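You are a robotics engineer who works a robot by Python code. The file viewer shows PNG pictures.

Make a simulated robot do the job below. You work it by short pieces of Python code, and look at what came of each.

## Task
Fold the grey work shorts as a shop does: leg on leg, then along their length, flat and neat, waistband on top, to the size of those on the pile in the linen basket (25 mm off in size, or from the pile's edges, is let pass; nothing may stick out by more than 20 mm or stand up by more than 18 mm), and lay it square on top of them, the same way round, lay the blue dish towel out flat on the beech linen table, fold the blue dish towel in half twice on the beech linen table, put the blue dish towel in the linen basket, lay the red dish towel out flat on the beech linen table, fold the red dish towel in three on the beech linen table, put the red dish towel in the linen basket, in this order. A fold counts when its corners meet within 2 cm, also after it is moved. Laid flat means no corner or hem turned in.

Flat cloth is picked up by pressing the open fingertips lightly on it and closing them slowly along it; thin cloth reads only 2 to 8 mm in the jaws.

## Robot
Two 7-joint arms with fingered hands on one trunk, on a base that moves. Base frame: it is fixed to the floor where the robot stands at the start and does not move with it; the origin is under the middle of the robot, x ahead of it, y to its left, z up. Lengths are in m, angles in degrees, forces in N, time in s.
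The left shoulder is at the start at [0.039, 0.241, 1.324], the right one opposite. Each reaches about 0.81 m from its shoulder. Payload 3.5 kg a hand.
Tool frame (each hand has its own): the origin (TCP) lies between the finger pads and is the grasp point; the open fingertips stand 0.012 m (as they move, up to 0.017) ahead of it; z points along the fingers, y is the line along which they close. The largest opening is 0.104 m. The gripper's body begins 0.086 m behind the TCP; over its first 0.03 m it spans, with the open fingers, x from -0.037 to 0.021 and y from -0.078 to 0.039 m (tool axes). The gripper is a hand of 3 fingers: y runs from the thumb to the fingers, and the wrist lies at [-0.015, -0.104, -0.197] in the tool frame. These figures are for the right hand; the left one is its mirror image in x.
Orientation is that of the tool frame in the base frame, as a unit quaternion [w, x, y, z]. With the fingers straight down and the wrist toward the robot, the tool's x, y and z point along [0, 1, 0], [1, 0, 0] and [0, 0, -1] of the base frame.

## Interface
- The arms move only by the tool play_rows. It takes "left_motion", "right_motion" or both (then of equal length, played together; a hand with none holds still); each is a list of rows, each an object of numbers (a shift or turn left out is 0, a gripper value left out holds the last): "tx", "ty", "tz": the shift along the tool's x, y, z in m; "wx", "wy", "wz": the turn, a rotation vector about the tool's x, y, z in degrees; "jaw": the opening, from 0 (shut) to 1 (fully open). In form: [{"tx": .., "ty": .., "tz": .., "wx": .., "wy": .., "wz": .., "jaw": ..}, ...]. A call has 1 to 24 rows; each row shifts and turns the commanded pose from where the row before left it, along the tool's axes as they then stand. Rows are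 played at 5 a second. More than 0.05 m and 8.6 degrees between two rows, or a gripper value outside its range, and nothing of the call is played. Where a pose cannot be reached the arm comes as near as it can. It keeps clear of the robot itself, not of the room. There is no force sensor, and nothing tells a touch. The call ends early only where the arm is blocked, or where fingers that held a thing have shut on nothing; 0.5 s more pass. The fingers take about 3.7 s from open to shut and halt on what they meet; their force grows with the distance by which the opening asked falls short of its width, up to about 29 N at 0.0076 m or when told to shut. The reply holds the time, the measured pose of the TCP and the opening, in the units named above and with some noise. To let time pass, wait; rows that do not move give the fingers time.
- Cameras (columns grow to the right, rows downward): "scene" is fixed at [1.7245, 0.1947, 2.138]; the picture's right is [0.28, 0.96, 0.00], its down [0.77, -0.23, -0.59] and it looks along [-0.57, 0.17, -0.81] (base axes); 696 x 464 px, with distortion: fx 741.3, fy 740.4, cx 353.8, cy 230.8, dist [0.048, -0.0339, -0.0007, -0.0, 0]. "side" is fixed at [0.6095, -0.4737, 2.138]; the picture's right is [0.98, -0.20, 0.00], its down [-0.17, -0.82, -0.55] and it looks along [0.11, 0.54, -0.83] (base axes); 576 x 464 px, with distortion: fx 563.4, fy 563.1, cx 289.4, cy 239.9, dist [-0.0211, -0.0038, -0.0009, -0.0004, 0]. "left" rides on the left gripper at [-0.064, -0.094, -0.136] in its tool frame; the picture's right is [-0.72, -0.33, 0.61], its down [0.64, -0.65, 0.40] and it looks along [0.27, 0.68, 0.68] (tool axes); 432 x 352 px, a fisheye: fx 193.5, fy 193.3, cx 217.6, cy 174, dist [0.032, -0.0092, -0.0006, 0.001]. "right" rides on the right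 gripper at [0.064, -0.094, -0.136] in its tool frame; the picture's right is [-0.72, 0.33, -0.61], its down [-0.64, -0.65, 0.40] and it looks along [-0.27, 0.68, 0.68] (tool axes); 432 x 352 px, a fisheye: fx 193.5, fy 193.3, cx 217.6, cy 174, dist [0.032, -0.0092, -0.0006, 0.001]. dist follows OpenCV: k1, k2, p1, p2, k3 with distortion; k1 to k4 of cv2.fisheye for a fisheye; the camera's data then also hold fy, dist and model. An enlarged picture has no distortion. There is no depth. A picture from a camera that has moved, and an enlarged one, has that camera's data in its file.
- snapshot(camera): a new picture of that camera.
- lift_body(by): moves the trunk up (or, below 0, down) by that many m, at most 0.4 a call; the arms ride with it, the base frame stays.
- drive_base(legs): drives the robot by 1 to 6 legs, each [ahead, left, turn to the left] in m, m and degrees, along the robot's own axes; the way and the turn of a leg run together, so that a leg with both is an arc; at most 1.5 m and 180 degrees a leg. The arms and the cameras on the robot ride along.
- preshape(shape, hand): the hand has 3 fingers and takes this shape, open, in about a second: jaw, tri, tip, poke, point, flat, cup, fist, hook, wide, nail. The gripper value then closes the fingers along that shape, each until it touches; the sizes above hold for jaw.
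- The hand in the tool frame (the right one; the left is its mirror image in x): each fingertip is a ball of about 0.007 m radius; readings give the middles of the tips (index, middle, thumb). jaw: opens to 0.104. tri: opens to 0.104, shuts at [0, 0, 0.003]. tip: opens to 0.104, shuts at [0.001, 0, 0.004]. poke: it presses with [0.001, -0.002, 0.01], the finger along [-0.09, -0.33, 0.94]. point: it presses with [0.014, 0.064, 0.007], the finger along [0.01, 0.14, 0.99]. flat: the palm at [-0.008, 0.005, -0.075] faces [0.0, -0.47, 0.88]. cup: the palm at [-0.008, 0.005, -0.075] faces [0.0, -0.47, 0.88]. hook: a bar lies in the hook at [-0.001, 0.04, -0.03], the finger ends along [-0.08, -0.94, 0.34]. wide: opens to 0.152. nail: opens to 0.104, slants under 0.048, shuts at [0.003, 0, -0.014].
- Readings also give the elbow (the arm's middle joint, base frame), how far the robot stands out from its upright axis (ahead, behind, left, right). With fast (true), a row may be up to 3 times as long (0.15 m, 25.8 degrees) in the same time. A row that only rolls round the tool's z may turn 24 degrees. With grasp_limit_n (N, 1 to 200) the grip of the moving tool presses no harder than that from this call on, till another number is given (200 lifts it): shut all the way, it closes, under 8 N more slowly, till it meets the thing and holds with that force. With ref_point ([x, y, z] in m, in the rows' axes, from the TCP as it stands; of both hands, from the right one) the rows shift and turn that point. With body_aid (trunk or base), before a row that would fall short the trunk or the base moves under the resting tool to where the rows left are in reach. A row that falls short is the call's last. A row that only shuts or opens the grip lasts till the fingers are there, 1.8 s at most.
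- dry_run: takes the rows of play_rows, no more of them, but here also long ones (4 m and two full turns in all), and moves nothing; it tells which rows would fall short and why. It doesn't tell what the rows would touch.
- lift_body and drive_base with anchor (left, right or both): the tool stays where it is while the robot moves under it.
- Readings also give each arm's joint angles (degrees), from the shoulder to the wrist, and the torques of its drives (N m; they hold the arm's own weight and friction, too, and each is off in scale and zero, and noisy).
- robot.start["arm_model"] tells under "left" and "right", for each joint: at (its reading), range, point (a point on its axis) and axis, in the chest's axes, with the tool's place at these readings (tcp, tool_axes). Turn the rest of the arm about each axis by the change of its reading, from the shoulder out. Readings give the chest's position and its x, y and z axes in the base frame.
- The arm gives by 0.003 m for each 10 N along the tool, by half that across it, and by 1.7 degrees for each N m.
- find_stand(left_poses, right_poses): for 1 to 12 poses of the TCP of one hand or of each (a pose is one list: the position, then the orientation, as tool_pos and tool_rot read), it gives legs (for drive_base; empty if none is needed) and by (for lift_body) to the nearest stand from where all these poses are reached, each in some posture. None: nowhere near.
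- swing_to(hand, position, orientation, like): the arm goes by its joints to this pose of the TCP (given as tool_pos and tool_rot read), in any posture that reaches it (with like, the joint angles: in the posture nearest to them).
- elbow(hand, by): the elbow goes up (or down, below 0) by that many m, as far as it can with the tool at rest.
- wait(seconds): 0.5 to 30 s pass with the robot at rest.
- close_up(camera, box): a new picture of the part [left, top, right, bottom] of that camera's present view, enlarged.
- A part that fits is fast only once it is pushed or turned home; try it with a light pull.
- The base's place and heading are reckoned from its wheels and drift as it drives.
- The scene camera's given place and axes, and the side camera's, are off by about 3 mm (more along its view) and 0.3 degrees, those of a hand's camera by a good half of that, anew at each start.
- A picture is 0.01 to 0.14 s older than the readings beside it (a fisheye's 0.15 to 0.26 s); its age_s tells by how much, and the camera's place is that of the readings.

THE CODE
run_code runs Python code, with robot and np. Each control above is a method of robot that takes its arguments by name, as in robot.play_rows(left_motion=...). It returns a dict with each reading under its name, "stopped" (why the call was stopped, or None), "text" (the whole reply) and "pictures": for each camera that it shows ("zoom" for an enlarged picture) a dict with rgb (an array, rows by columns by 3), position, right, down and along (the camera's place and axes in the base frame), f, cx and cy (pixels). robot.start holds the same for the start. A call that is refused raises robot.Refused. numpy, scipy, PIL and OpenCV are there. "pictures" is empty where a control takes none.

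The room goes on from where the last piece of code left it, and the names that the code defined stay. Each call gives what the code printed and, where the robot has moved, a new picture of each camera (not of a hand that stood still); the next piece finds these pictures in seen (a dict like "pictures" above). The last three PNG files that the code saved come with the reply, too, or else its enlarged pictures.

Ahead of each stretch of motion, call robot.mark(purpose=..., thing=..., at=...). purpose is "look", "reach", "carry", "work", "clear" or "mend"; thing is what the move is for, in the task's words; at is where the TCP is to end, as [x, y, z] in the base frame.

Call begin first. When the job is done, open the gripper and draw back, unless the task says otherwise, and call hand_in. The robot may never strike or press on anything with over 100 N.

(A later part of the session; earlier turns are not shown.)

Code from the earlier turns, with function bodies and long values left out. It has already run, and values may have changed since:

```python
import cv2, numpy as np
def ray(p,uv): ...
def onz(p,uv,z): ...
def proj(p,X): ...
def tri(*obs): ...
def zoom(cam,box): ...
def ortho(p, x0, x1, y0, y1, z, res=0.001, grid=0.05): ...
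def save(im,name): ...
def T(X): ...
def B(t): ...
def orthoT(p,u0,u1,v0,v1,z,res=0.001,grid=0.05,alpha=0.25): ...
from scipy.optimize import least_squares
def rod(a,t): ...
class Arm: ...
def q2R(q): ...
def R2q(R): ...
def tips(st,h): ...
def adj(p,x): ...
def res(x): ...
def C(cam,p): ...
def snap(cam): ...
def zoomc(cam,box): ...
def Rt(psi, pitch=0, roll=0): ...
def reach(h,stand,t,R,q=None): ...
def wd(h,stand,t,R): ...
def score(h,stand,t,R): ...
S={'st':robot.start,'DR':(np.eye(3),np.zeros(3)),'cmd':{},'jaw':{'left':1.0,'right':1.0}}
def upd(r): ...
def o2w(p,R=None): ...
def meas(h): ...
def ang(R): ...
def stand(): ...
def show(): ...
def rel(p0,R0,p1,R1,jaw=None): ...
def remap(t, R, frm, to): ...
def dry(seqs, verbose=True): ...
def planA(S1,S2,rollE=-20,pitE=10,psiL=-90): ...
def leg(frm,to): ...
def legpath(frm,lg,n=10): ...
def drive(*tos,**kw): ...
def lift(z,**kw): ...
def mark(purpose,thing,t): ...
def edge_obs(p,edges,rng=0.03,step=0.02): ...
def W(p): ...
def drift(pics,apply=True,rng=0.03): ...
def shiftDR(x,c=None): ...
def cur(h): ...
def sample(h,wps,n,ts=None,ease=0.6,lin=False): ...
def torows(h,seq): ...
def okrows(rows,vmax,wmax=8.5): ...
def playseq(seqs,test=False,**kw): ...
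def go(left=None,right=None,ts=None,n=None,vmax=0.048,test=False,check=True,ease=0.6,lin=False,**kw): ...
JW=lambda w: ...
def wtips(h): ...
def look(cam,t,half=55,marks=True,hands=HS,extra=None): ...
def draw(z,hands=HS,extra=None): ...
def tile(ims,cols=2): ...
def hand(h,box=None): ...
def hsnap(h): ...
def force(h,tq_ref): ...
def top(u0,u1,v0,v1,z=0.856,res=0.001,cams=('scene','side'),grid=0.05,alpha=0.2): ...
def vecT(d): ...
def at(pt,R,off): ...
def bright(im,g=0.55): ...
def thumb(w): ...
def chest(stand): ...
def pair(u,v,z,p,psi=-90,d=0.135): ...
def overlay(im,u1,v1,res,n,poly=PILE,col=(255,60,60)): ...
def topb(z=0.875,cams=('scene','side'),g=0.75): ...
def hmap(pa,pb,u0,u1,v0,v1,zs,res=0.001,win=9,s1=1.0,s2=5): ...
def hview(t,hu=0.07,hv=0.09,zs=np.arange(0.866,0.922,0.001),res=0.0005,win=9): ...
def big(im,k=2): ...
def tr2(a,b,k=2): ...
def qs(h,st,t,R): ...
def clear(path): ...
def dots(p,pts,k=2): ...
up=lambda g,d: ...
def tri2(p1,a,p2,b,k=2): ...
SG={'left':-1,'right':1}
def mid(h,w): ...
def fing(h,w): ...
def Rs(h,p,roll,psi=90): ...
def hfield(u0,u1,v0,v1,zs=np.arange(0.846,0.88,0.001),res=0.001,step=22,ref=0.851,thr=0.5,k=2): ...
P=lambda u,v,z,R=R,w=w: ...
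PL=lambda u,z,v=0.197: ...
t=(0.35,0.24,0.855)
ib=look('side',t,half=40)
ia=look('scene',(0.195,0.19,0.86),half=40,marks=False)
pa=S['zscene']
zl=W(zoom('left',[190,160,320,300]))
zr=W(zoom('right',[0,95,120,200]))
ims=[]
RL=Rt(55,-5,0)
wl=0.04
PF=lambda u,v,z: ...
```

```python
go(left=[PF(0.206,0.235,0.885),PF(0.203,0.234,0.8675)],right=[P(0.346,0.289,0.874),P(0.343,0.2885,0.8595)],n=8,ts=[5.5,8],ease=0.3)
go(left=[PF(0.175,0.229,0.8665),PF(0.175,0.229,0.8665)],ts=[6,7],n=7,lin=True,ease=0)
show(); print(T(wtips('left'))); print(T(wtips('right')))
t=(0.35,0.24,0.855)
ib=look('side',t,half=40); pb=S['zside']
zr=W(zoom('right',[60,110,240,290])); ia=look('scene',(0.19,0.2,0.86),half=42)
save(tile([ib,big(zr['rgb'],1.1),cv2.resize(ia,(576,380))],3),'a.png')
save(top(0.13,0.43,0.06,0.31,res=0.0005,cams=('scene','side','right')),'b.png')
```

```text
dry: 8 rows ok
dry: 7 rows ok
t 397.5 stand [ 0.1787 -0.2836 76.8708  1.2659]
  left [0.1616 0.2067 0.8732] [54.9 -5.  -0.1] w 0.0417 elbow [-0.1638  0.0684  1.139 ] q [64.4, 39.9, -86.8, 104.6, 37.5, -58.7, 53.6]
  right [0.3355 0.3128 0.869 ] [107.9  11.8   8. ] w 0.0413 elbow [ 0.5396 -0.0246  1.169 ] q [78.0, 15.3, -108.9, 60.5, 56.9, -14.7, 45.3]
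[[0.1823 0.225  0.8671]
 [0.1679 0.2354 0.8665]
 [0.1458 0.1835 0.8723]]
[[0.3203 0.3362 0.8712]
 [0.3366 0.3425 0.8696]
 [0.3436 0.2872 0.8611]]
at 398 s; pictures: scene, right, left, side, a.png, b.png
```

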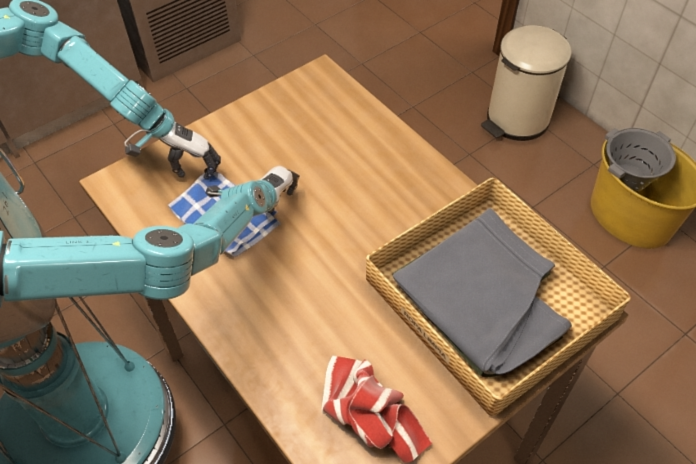

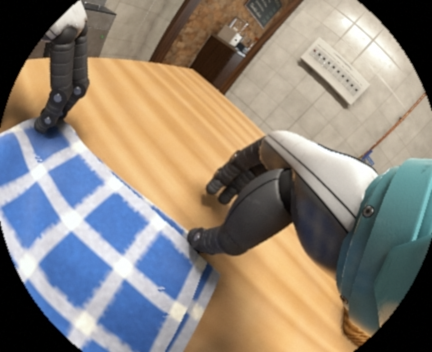

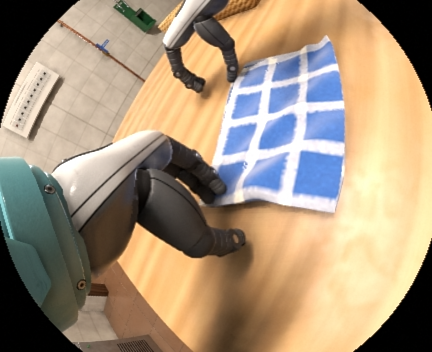

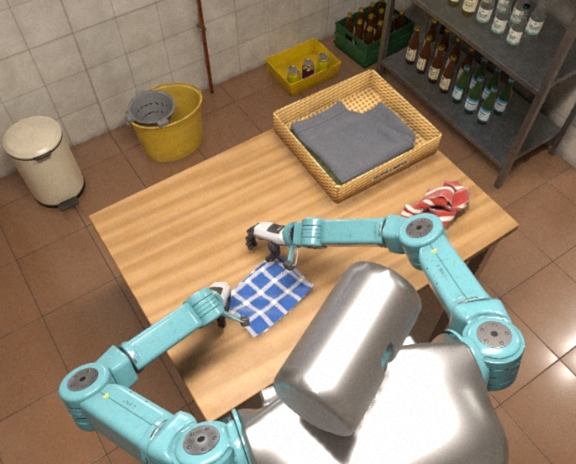

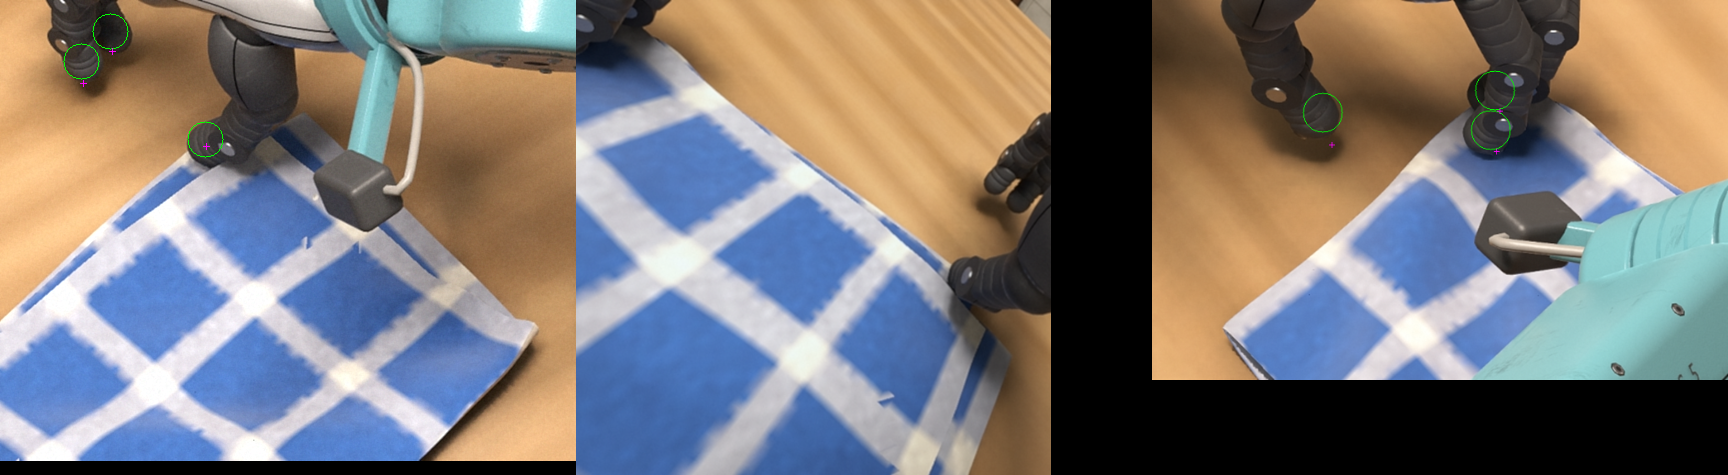

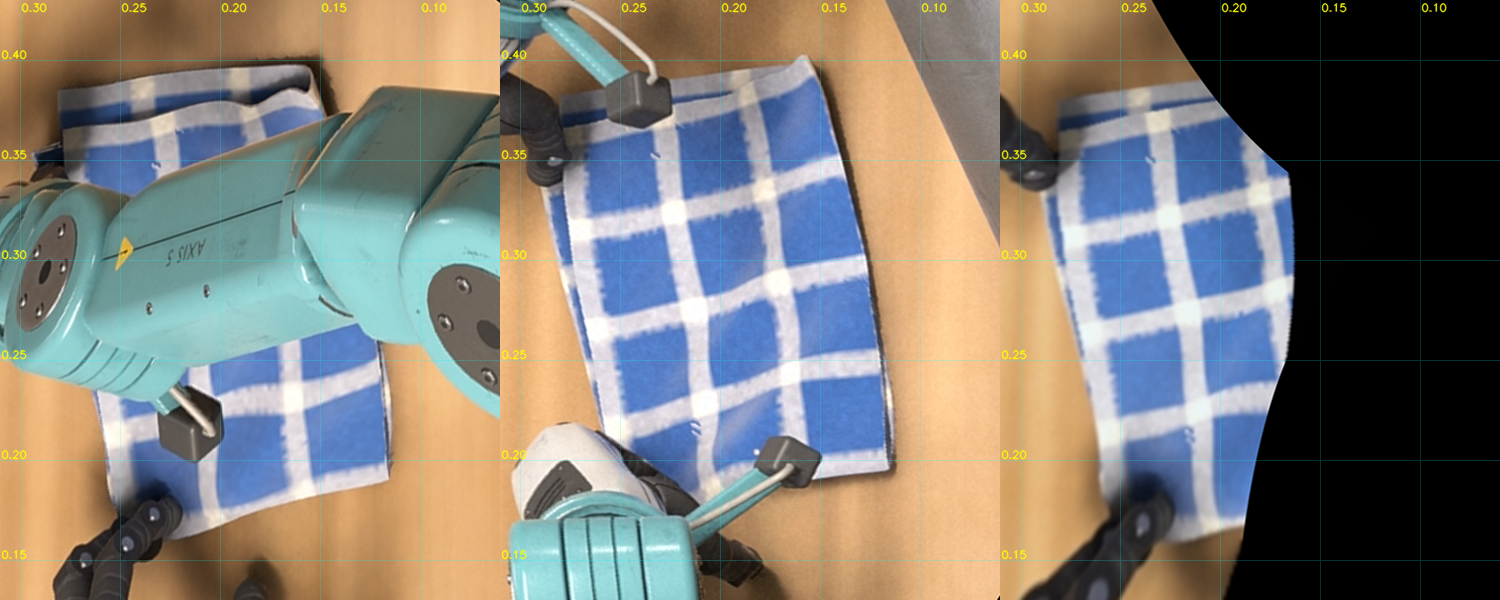

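```python
go(left=[PF(0.203,0.234,0.8665),PF(0.203,0.234,0.876),PF(0.195,0.232,0.895)],right=[P(0.343,0.2885,0.8595),P(0.344,0.2885,0.870),P(0.352,0.285,0.89)],ts=[5,6.5,8],n=8,lin=True,ease=0)
show()
t=(0.35,0.22,0.855)
ib=look('side',t,half=40); pb=S['zside']
zr=W(zoom('right',[40,130,240,350])); ia=look('scene',(0.39,0.2,0.86),half=42)
save(tile([ib,big(zr['rgb'],1.1),cv2.resize(ia,(576,380))],3),'a.png')
save(top(0.13,0.43,0.06,0.31,res=0.0005,cams=('scene','side','left')),'b.png')
```

```text
dry: 8 rows ok
t 399.6 stand [ 0.1787 -0.2836 76.8708  1.2656]
  left [0.1815 0.2094 0.9015] [54.9 -5.  -0.1] w 0.0417 elbow [-0.1488  0.0794  1.15  ] q [68.0, 37.4, -86.1, 105.2, 40.7, -62.7, 54.0]
  right [0.3448 0.3092 0.8987] [107.9  12.    8. ] w 0.0378 elbow [ 0.5612 -0.0293  1.186 ] q [81.1, 19.5, -107.3, 67.5, 56.1, -18.3, 46.3]
at 400 s; pictures: scene, right, left, side, a.png, b.png
```

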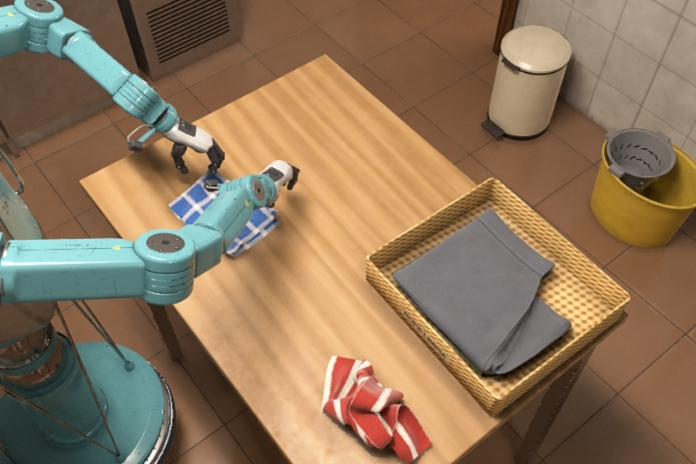

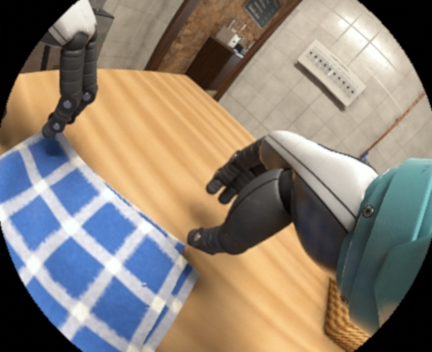

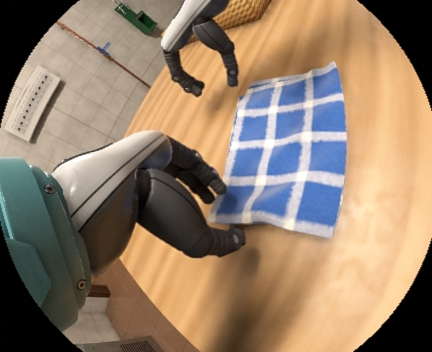

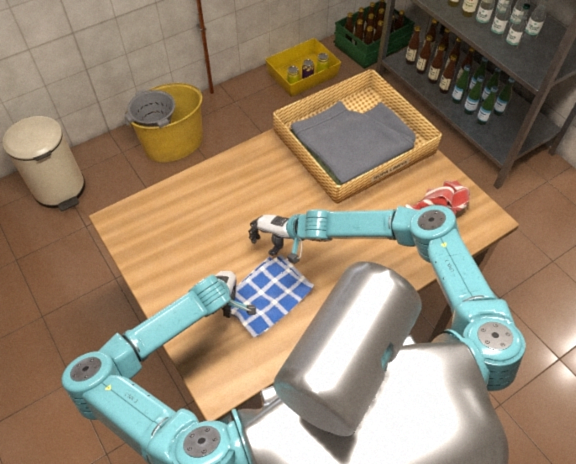

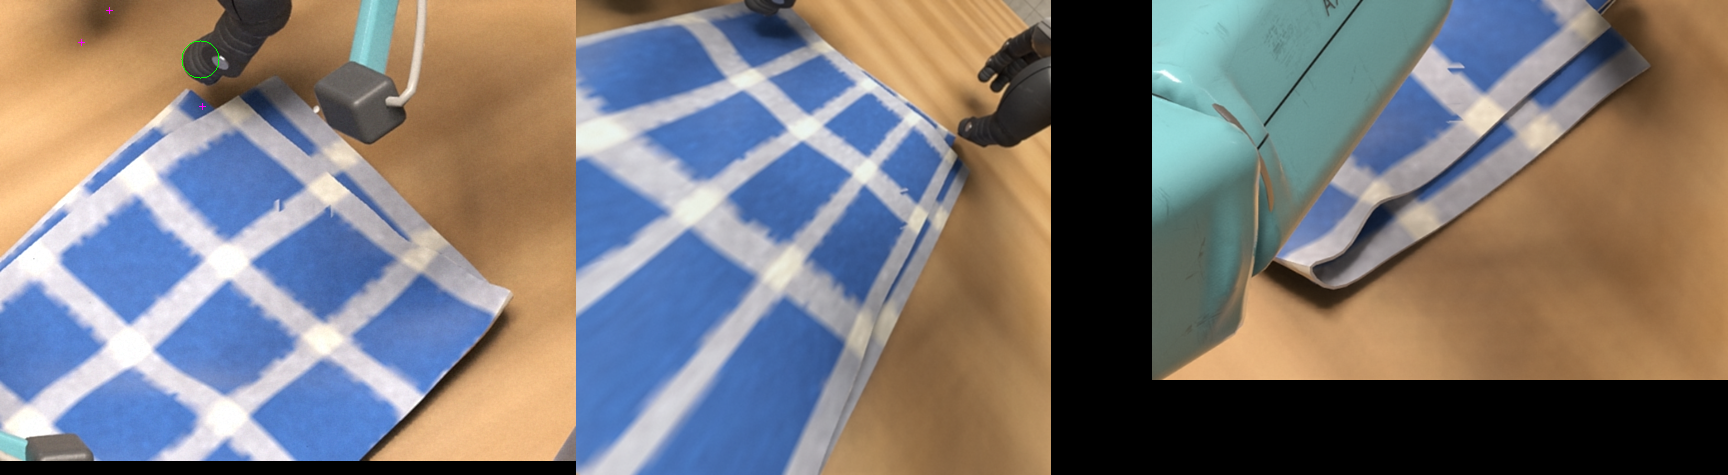

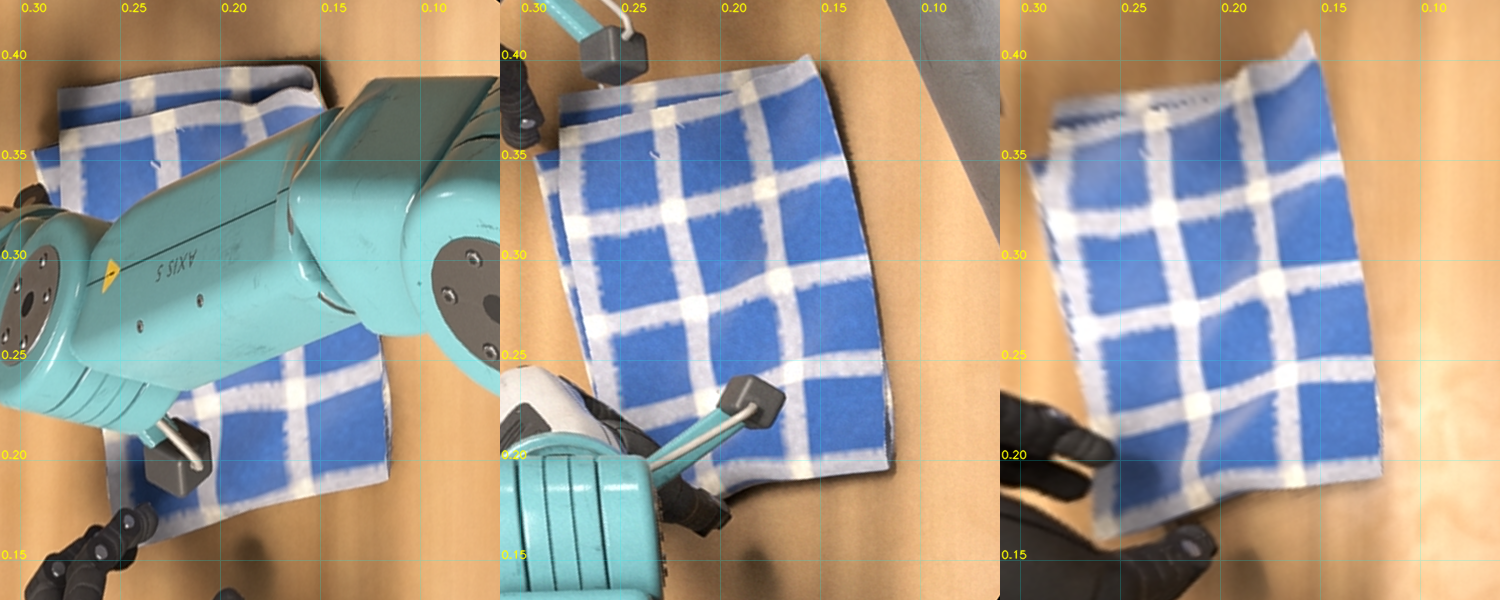

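```python
mark('mend','blue dish towel',P(0.358,0.2665,0.8625)[0])
go(right=[P(0.339,0.264,0.875),P(0.338,0.262,0.8625),P(0.338,0.262,0.8625),P(0.3575,0.2665,0.862),P(0.3575,0.2665,0.862),P(0.359,0.267,0.875),P(0.372,0.262,0.895)],ts=[2,4,5,9,10,11.5,13],n=13,lin=True,ease=0)
show()
t=(0.35,0.22,0.855)
ib=look('side',t,half=40); pb=S['zside']
zr=W(zoom('right',[40,130,240,350])); ia=look('scene',(0.39,0.2,0.86),half=42)
save(tile([ib,big(zr['rgb'],1.1),cv2.resize(ia,(576,380))],3),'a.png')
save(top(0.13,0.43,0.06,0.31,res=0.0005,cams=('scene','side','left')),'b.png')
```

```text
dry: 13 rows ok
t 402.7 stand [ 0.1787 -0.2836 76.8708  1.2654]
  left [0.1815 0.2093 0.9015] [54.9 -5.  -0.1] w 0.0417 elbow [-0.1498  0.0797  1.149 ] q [68.0, 37.4, -86.1, 105.3, 40.7, -62.8, 54.0]
  right [0.3647 0.2862 0.9041] [107.9  12.    8. ] w 0.0386 elbow [ 0.5916 -0.0461  1.189 ] q [81.3, 26.2, -106.3, 76.4, 49.3, -20.1, 51.4]
at 403 s; pictures: scene, right, side, a.png, b.png
```

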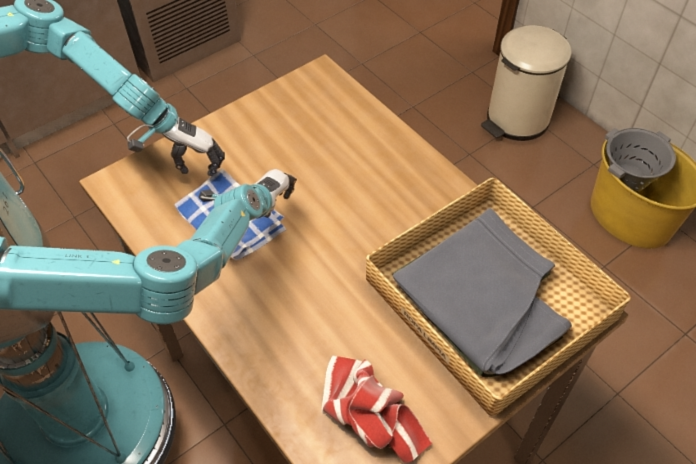

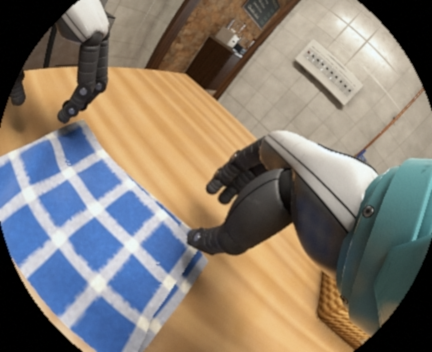

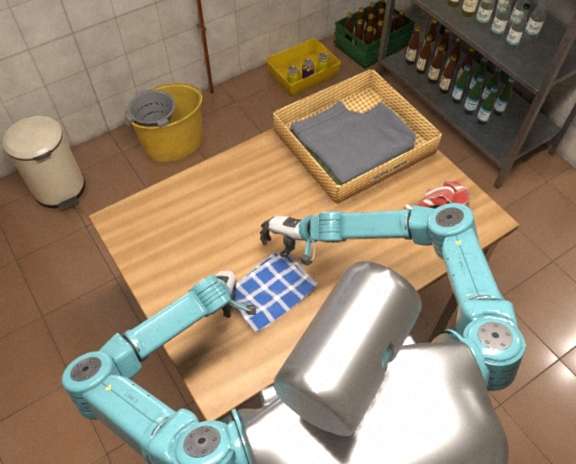

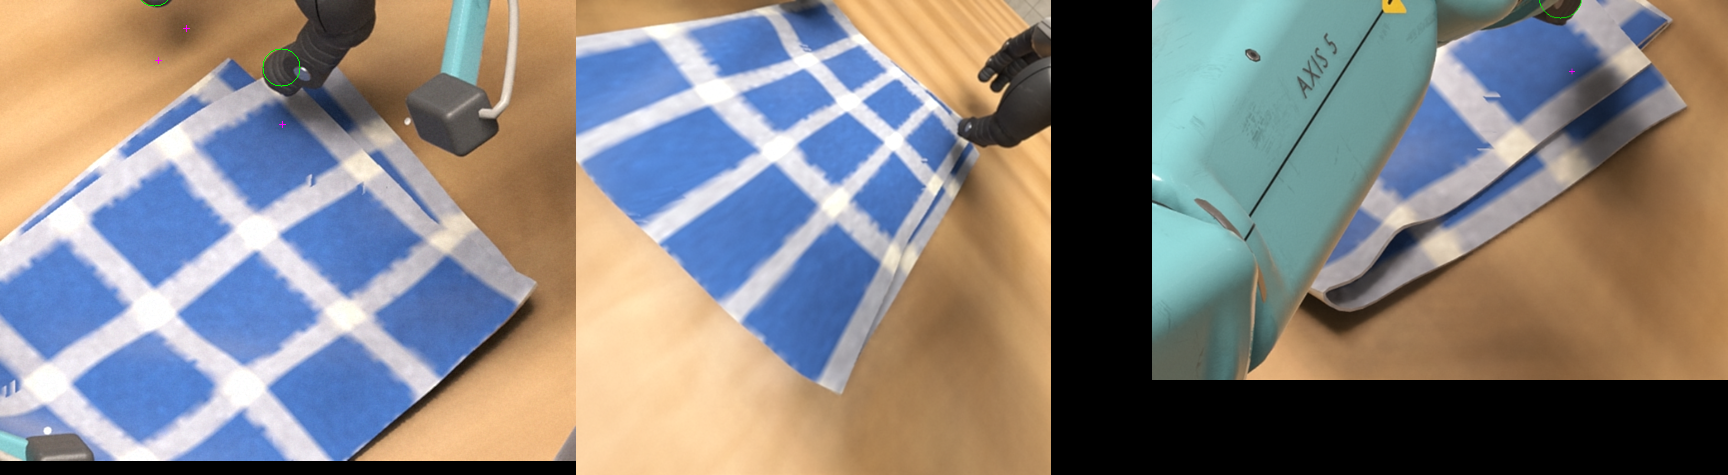

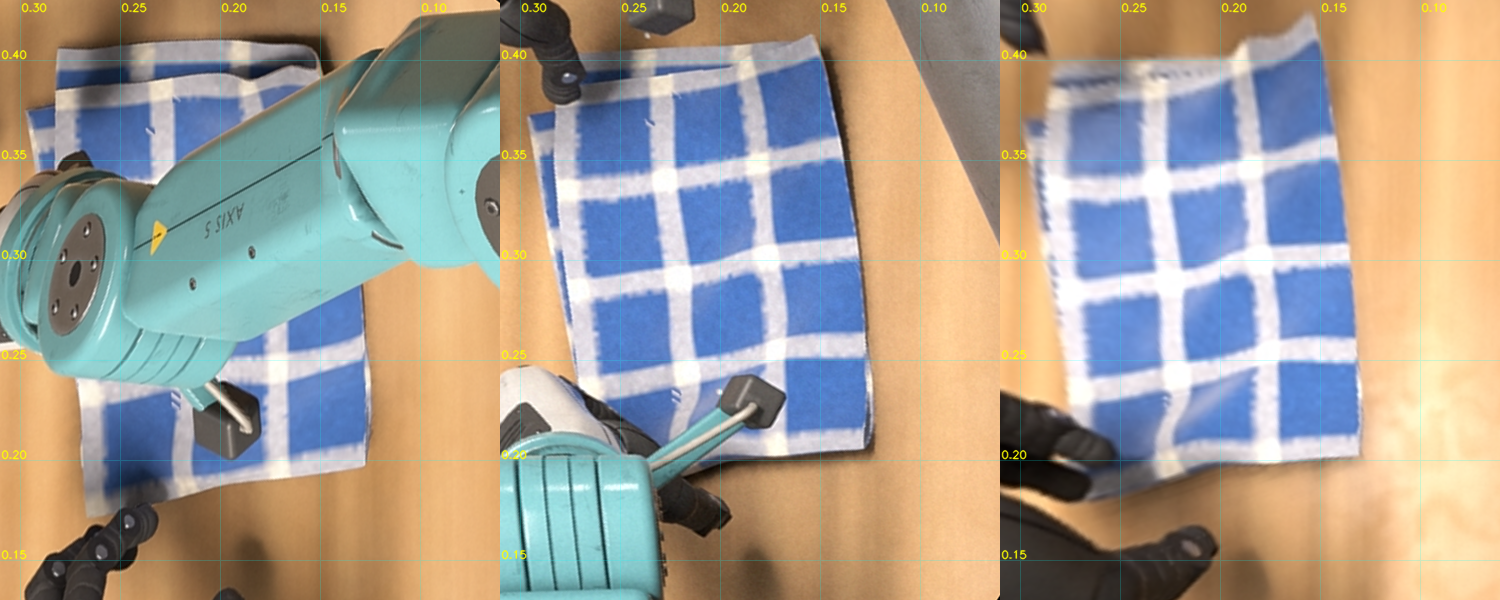

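```python
t=(0.39,0.255,0.855)
ib=look('side',t,half=30); pb=S['zside']; ia=look('scene',t,half=32); pa=S['zscene']
save(np.hstack([orthoT(p,0.34,0.43,0.19,0.32,0.854,res=0.0002,grid=0.01) for p in (pa,pb)]),'b.png')
save(tile([ia,ib]),'a.png')
print(S['st']['right_fingertips'])
```

```text
[[0.0068, 0.0268, 0.0044], [-0.0108, 0.0274, 0.0037], [-0.0003, -0.0281, 0.0029]]
at 403 s; pictures: b.png, a.png
```

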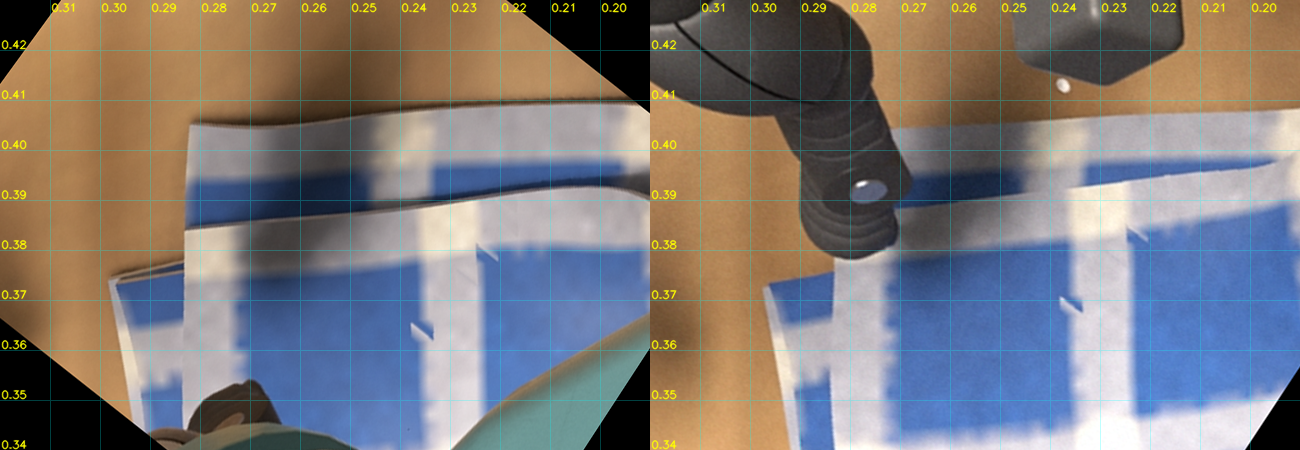

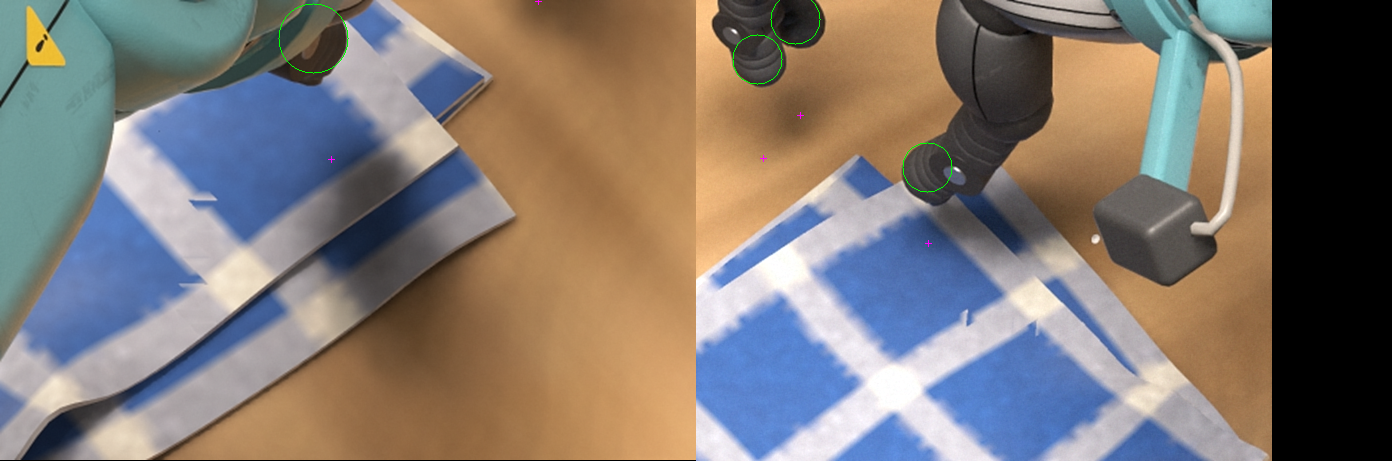

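```python
def two(Tp,Fp,roll=0,h='right'):
    Tp=np.array(Tp,float); Fp=np.array(Fp,float); d=Fp-Tp
    w=np.sqrt(d@d-0.0068**2-0.0014**2)-0.0148
    th=np.array([0,-(w/2+0.008),0.003]); I=np.array([0.0068*SG[h],w/2+0.0068,0.0044])
    s=least_squares(lambda x:vecT(Rt(x[0],x[1],roll)@(I-th))-d,[np.degrees(np.arctan2(d[1],d[0])),0.],x_scale=10,xtol=1e-12,ftol=1e-12,gtol=1e-14)
    R=Rt(s.x[0],s.x[1],roll)
    return (at(Tp,R,th)[0],R,JW(w)),s.x,w
print(SG)
T0=np.array([0.4025,0.235,0.8585]); F0=np.array([0.3695,0.293,0.859]); F1=np.array([0.401,0.289,0.859]); up=np.array([0,0,1.])
for F in (F0,F1): print(two(T0,F)[1:],qs('right',stand(),*two(T0,F)[0][:2]))
mark('mend','blue dish towel',two(T0,F1)[0][0])
go(right=[two(T0+0.025*up,F0+0.025*up)[0],two(T0+0.011*up,F0+0.011*up)[0]],n=6)
show(); print(T(wtips('right')))
t=(0.385,0.26,0.857)
ib=look('side',t,half=30); zr=hand('right',[140,150,270,290]); zl=draw(W(zoom('left',[190,50,300,130])),('right',))
save(tile([ib,big(zr,1.2),big(zl,1.2)],3),'a.png')
```

```text
{'left': -1, 'right': 1}
(array([113.7897,   1.6399]), np.float64(0.05157055069833307)) ([43, 12, -36, 72, 35, -60, -8], 0.0001, 0.503)
(array([84.3597,  2.0314]), np.float64(0.03877518082097343)) ([33, 0, -23, 80, 0, -68, 17], 0.0001, 0.483)
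dry: 6 rows ok
t 404.3 stand [ 0.1787 -0.2836 76.8708  1.2658]
  left [0.1816 0.2092 0.9015] [54.9 -5.1 -0.1] w 0.0417 elbow [-0.1488  0.0794  1.15  ] q [68.0, 37.4, -86.1, 105.3, 40.6, -62.8, 54.0]
  right [0.3888 0.2655 0.8739] [113.8   1.4   0.1] w 0.0495 elbow [ 0.5748 -0.0293  1.216 ] q [88.1, 21.7, -119.3, 73.2, 67.5, -22.3, 36.3]
[[0.3704 0.2924 0.8705]
 [0.3862 0.2998 0.87  ]
 [0.4021 0.2358 0.8697]]
at 404 s; pictures: scene, right, side, a.png
```

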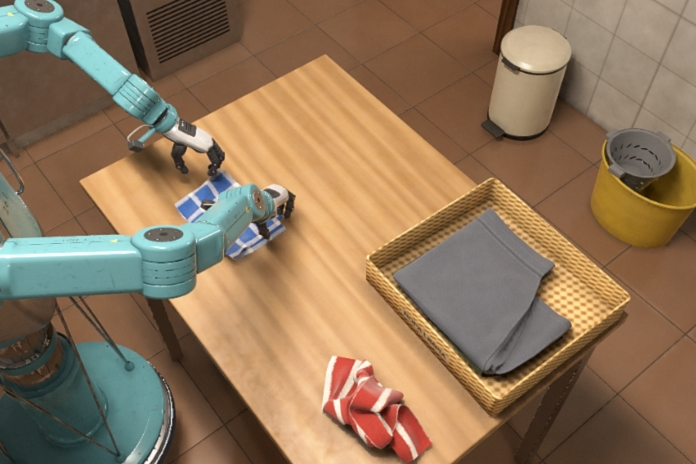

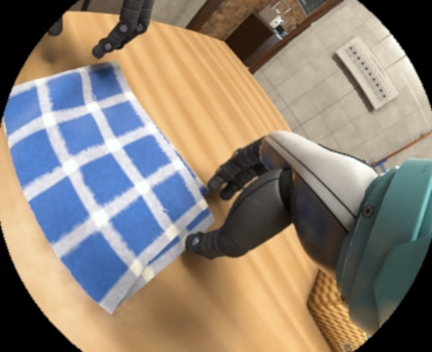

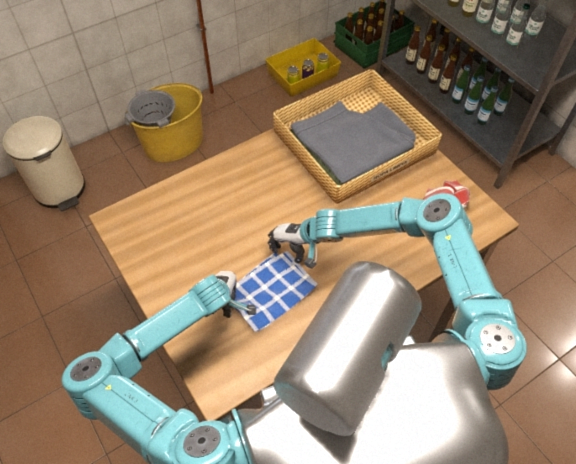

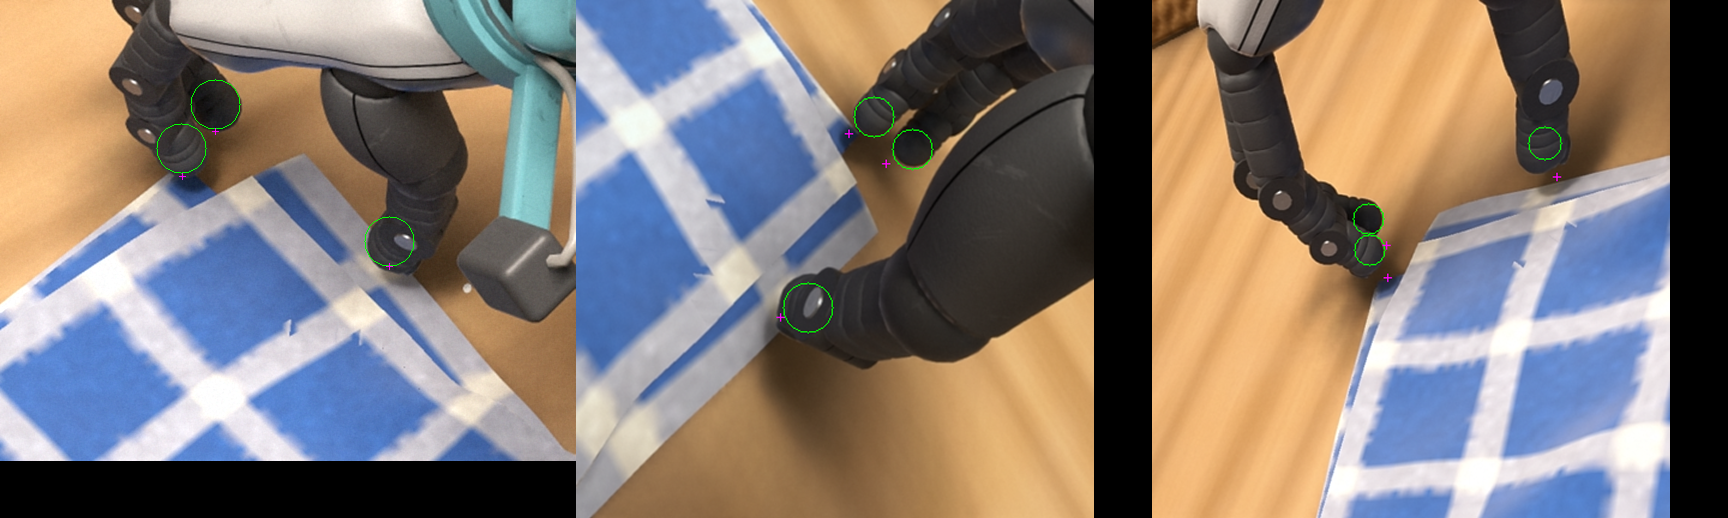

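```python
F0=np.array([0.3675,0.2915,0.859]); F1=np.array([0.3995,0.2885,0.859])
wps=[two(T0,F0)[0],two(T0,F0)[0]]+[two(T0,F0+(F1-F0)*s)[0] for s in (0.25,0.5,0.75,1,1)]
go(right=wps,ts=[2,3,4.75,6.5,8.25,10,11],n=11,lin=True,ease=0)
show(); print(T(wtips('right')))
t=(0.385,0.26,0.857)
ib=look('side',t,half=36); zr=hand('right',[110,130,270,300]); zl=draw(W(zoom('left',[190,40,340,170])),('right',))
save(tile([ib,big(zr,1.2),big(zl,1.2)],3),'a.png')
save(top(0.15,0.45,0.08,0.33,res=0.0005,cams=('scene','side','left')),'b.png')
```

```text
dry: 11 rows ok
t 406.9 stand [ 0.1787 -0.2836 76.8708  1.2653]
  left [0.1814 0.2092 0.9016] [54.9 -5.  -0.1] w 0.0417 elbow [-0.1495  0.0807  1.149 ] q [68.0, 37.4, -86.1, 105.3, 40.7, -62.8, 54.0]
  right [0.4043 0.2626 0.8635] [85.7  1.9  0.4] w 0.0398 elbow [ 0.5769 -0.0394  1.181 ] q [79.9, 23.0, -107.6, 78.8, 37.5, -46.4, 76.8]
[[0.3995 0.2892 0.8609]
 [0.4172 0.2889 0.8599]
 [0.4024 0.2339 0.8602]]
at 407 s; pictures: scene, right, side, a.png, b.png
```

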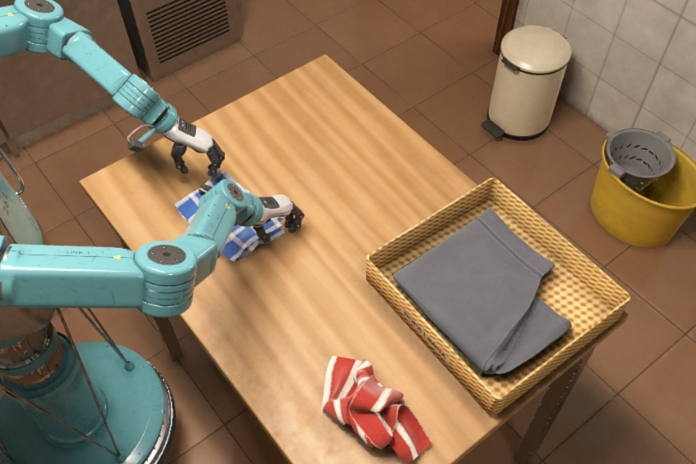

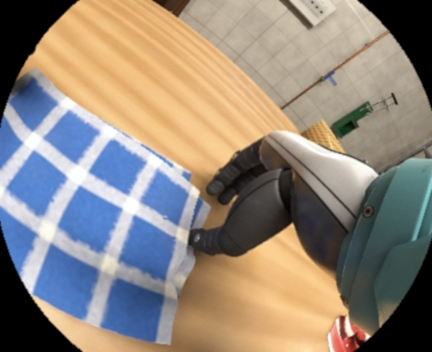

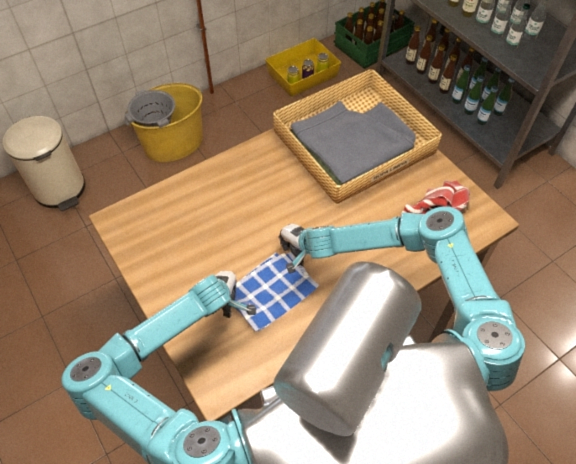

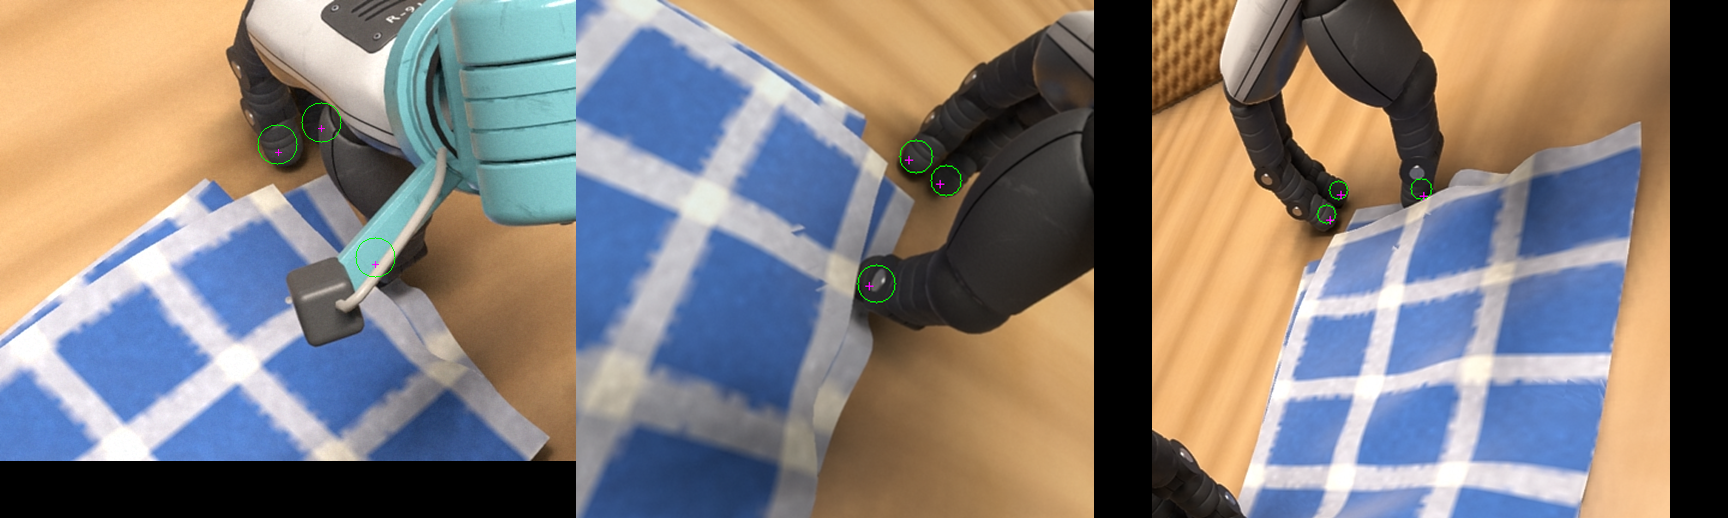

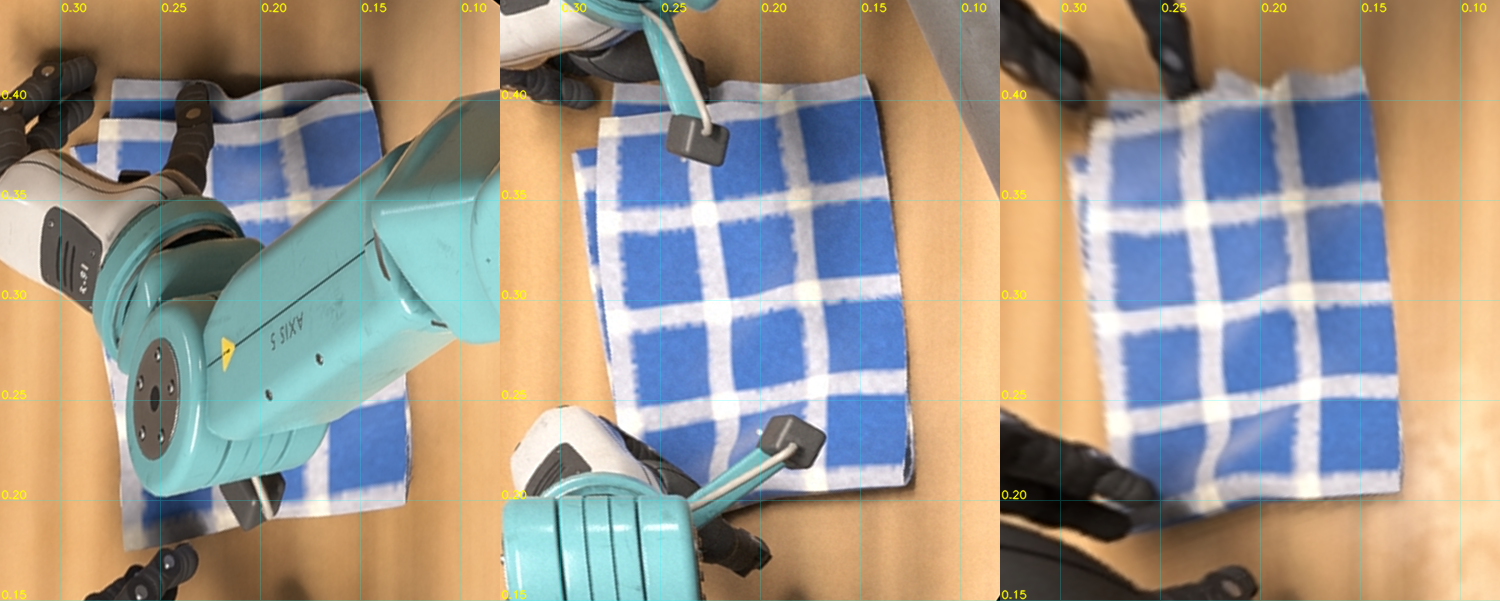

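```python
wl=0.066
def PR(c,z,psi,p=0.6):
    R_=Rt(psi,p,0); off=(np.array(thumb(wl))+np.array(fing('left',wl)))/2
    return (at((c[0],c[1],z),R_,off)[0],R_,JW(wl))
c0=np.array([0.293,0.208]); c1=np.array([0.30,0.147])
rot=[PR(c0+(c1-c0)*s,0.8615,83-95*s) for s in np.linspace(0,1,9)]
dry({'left':[(None,)+PR(c0,0.88,83)[:2]]+[(None,)+r_[:2] for r_ in rot]})
Rr=Rs('right',14,20,95)
mark('mend','blue dish towel',PR(c0,0.875,83)[0])
cl=cur('left')
go(left=[(cl[0]+np.array([0.005,0,0.003]),cl[1],JW(0.045)),(np.array([0.25,0.205,0.905]),Rt(72,-1,0),JW(wl)),PR(c0,0.876,83)],
   right=[two(T0+0.022*up,F1+0.022*up)[0],(np.array([0.48,0.17,0.945]),Rt(92,9,12),JW(0.04)),(np.array([0.53,0.10,0.96]),Rr,JW(0.04))],ts=[2,6,9],n=10,ease=0.3)
show(); print(T(wtips('left')))
save(top(0.15,0.45,0.08,0.33,res=0.0005,cams=('scene','side','right')),'b.png')
```

```text
every row is in reach
left fingertips at the last pose, as now bent (base frame): [[0.781, 0.113, 0.861], [0.78, 0.13, 0.861], [0.725, 0.114, 0.862]]
dry: 10 rows ok
t 409.6 stand [ 0.1786 -0.2835 76.8708  1.2652]
  left [0.2939 0.2084 0.88  ] [82.8  0.7  0.2] w 0.064 elbow [-0.0103  0.0768  1.107 ] q [63.4, 10.1, -86.0, 86.9, 21.5, -82.8, 85.9]
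  right [0.5298 0.0998 0.9604] [95.  14.  20.2] w 0.0382 elbow [ 0.7256 -0.2601  1.246 ] q [92.7, 76.5, -119.3, 116.4, 42.6, -9.6, 59.3]
[[0.3049 0.2477 0.8766]
 [0.2878 0.2494 0.877 ]
 [0.2881 0.1674 0.8767]]
at 410 s; pictures: scene, right, left, side, b.png
```

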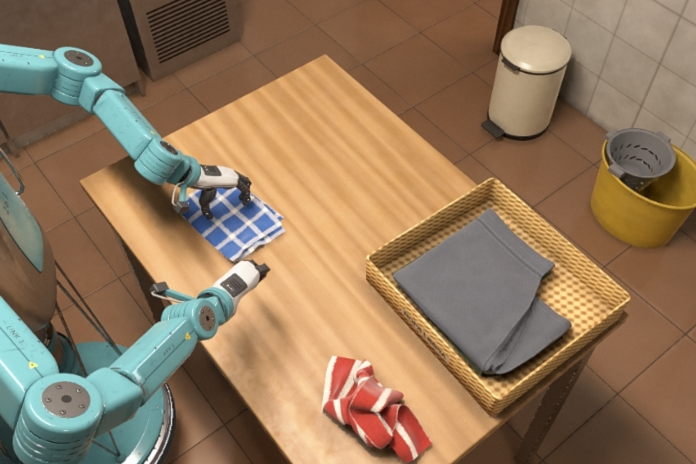

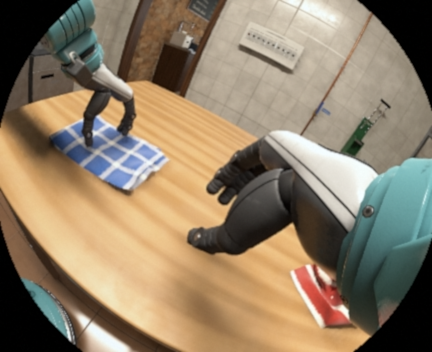

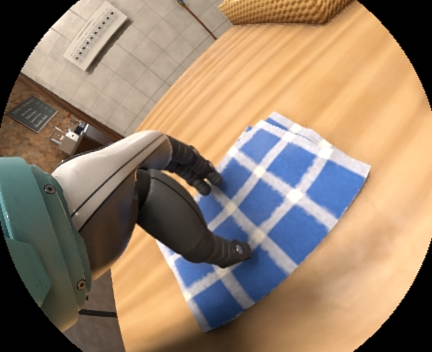

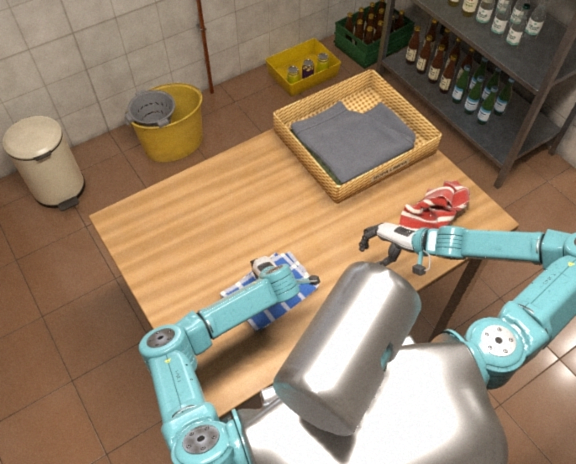

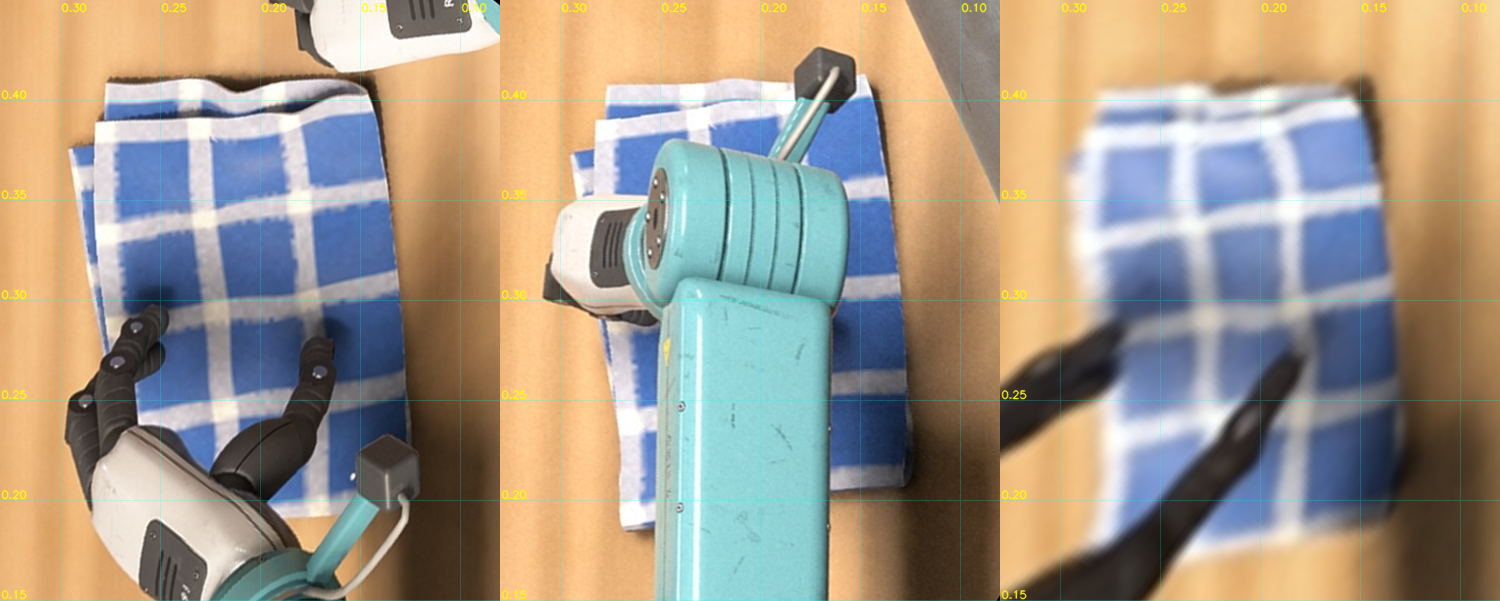

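```python
rot=[PR(c0+(c1-c0)*s,0.861,83-96*s) for s in np.linspace(0,1,9)]
mark('work','blue dish towel',rot[-1][0])
go(left=[rot[0],rot[0]]+rot[1:]+[rot[-1]],ts=[2,3]+list(3+np.arange(1,9)*2.0)+[20],n=20,lin=True,ease=0)
show(); print(T(wtips('left')))
save(top(0.17,0.43,-0.02,0.30,res=0.0006,cams=('scene','side','right')),'b.png')
```

```text
dry: 20 rows ok
t 414.0 stand [ 0.1787 -0.2836 76.8708  1.2658]
  left [0.2994 0.146  0.8647] [-12.8   0.7   0.1] w 0.0503 elbow [-0.05    0.1039  1.161 ] q [75.4, 18.6, -100.8, 79.5, 98.4, -37.9, -39.6]
  right [0.5298 0.0997 0.9604] [95.  13.9 20.2] w 0.0382 elbow [ 0.7256 -0.2601  1.246 ] q [92.3, 76.4, -119.1, 116.2, 42.3, -9.6, 59.5]
[[0.3271 0.1334 0.8612]
 [0.3354 0.149  0.8618]
 [0.2694 0.1514 0.8614]]
at 414 s; pictures: scene, left, side, b.png
```

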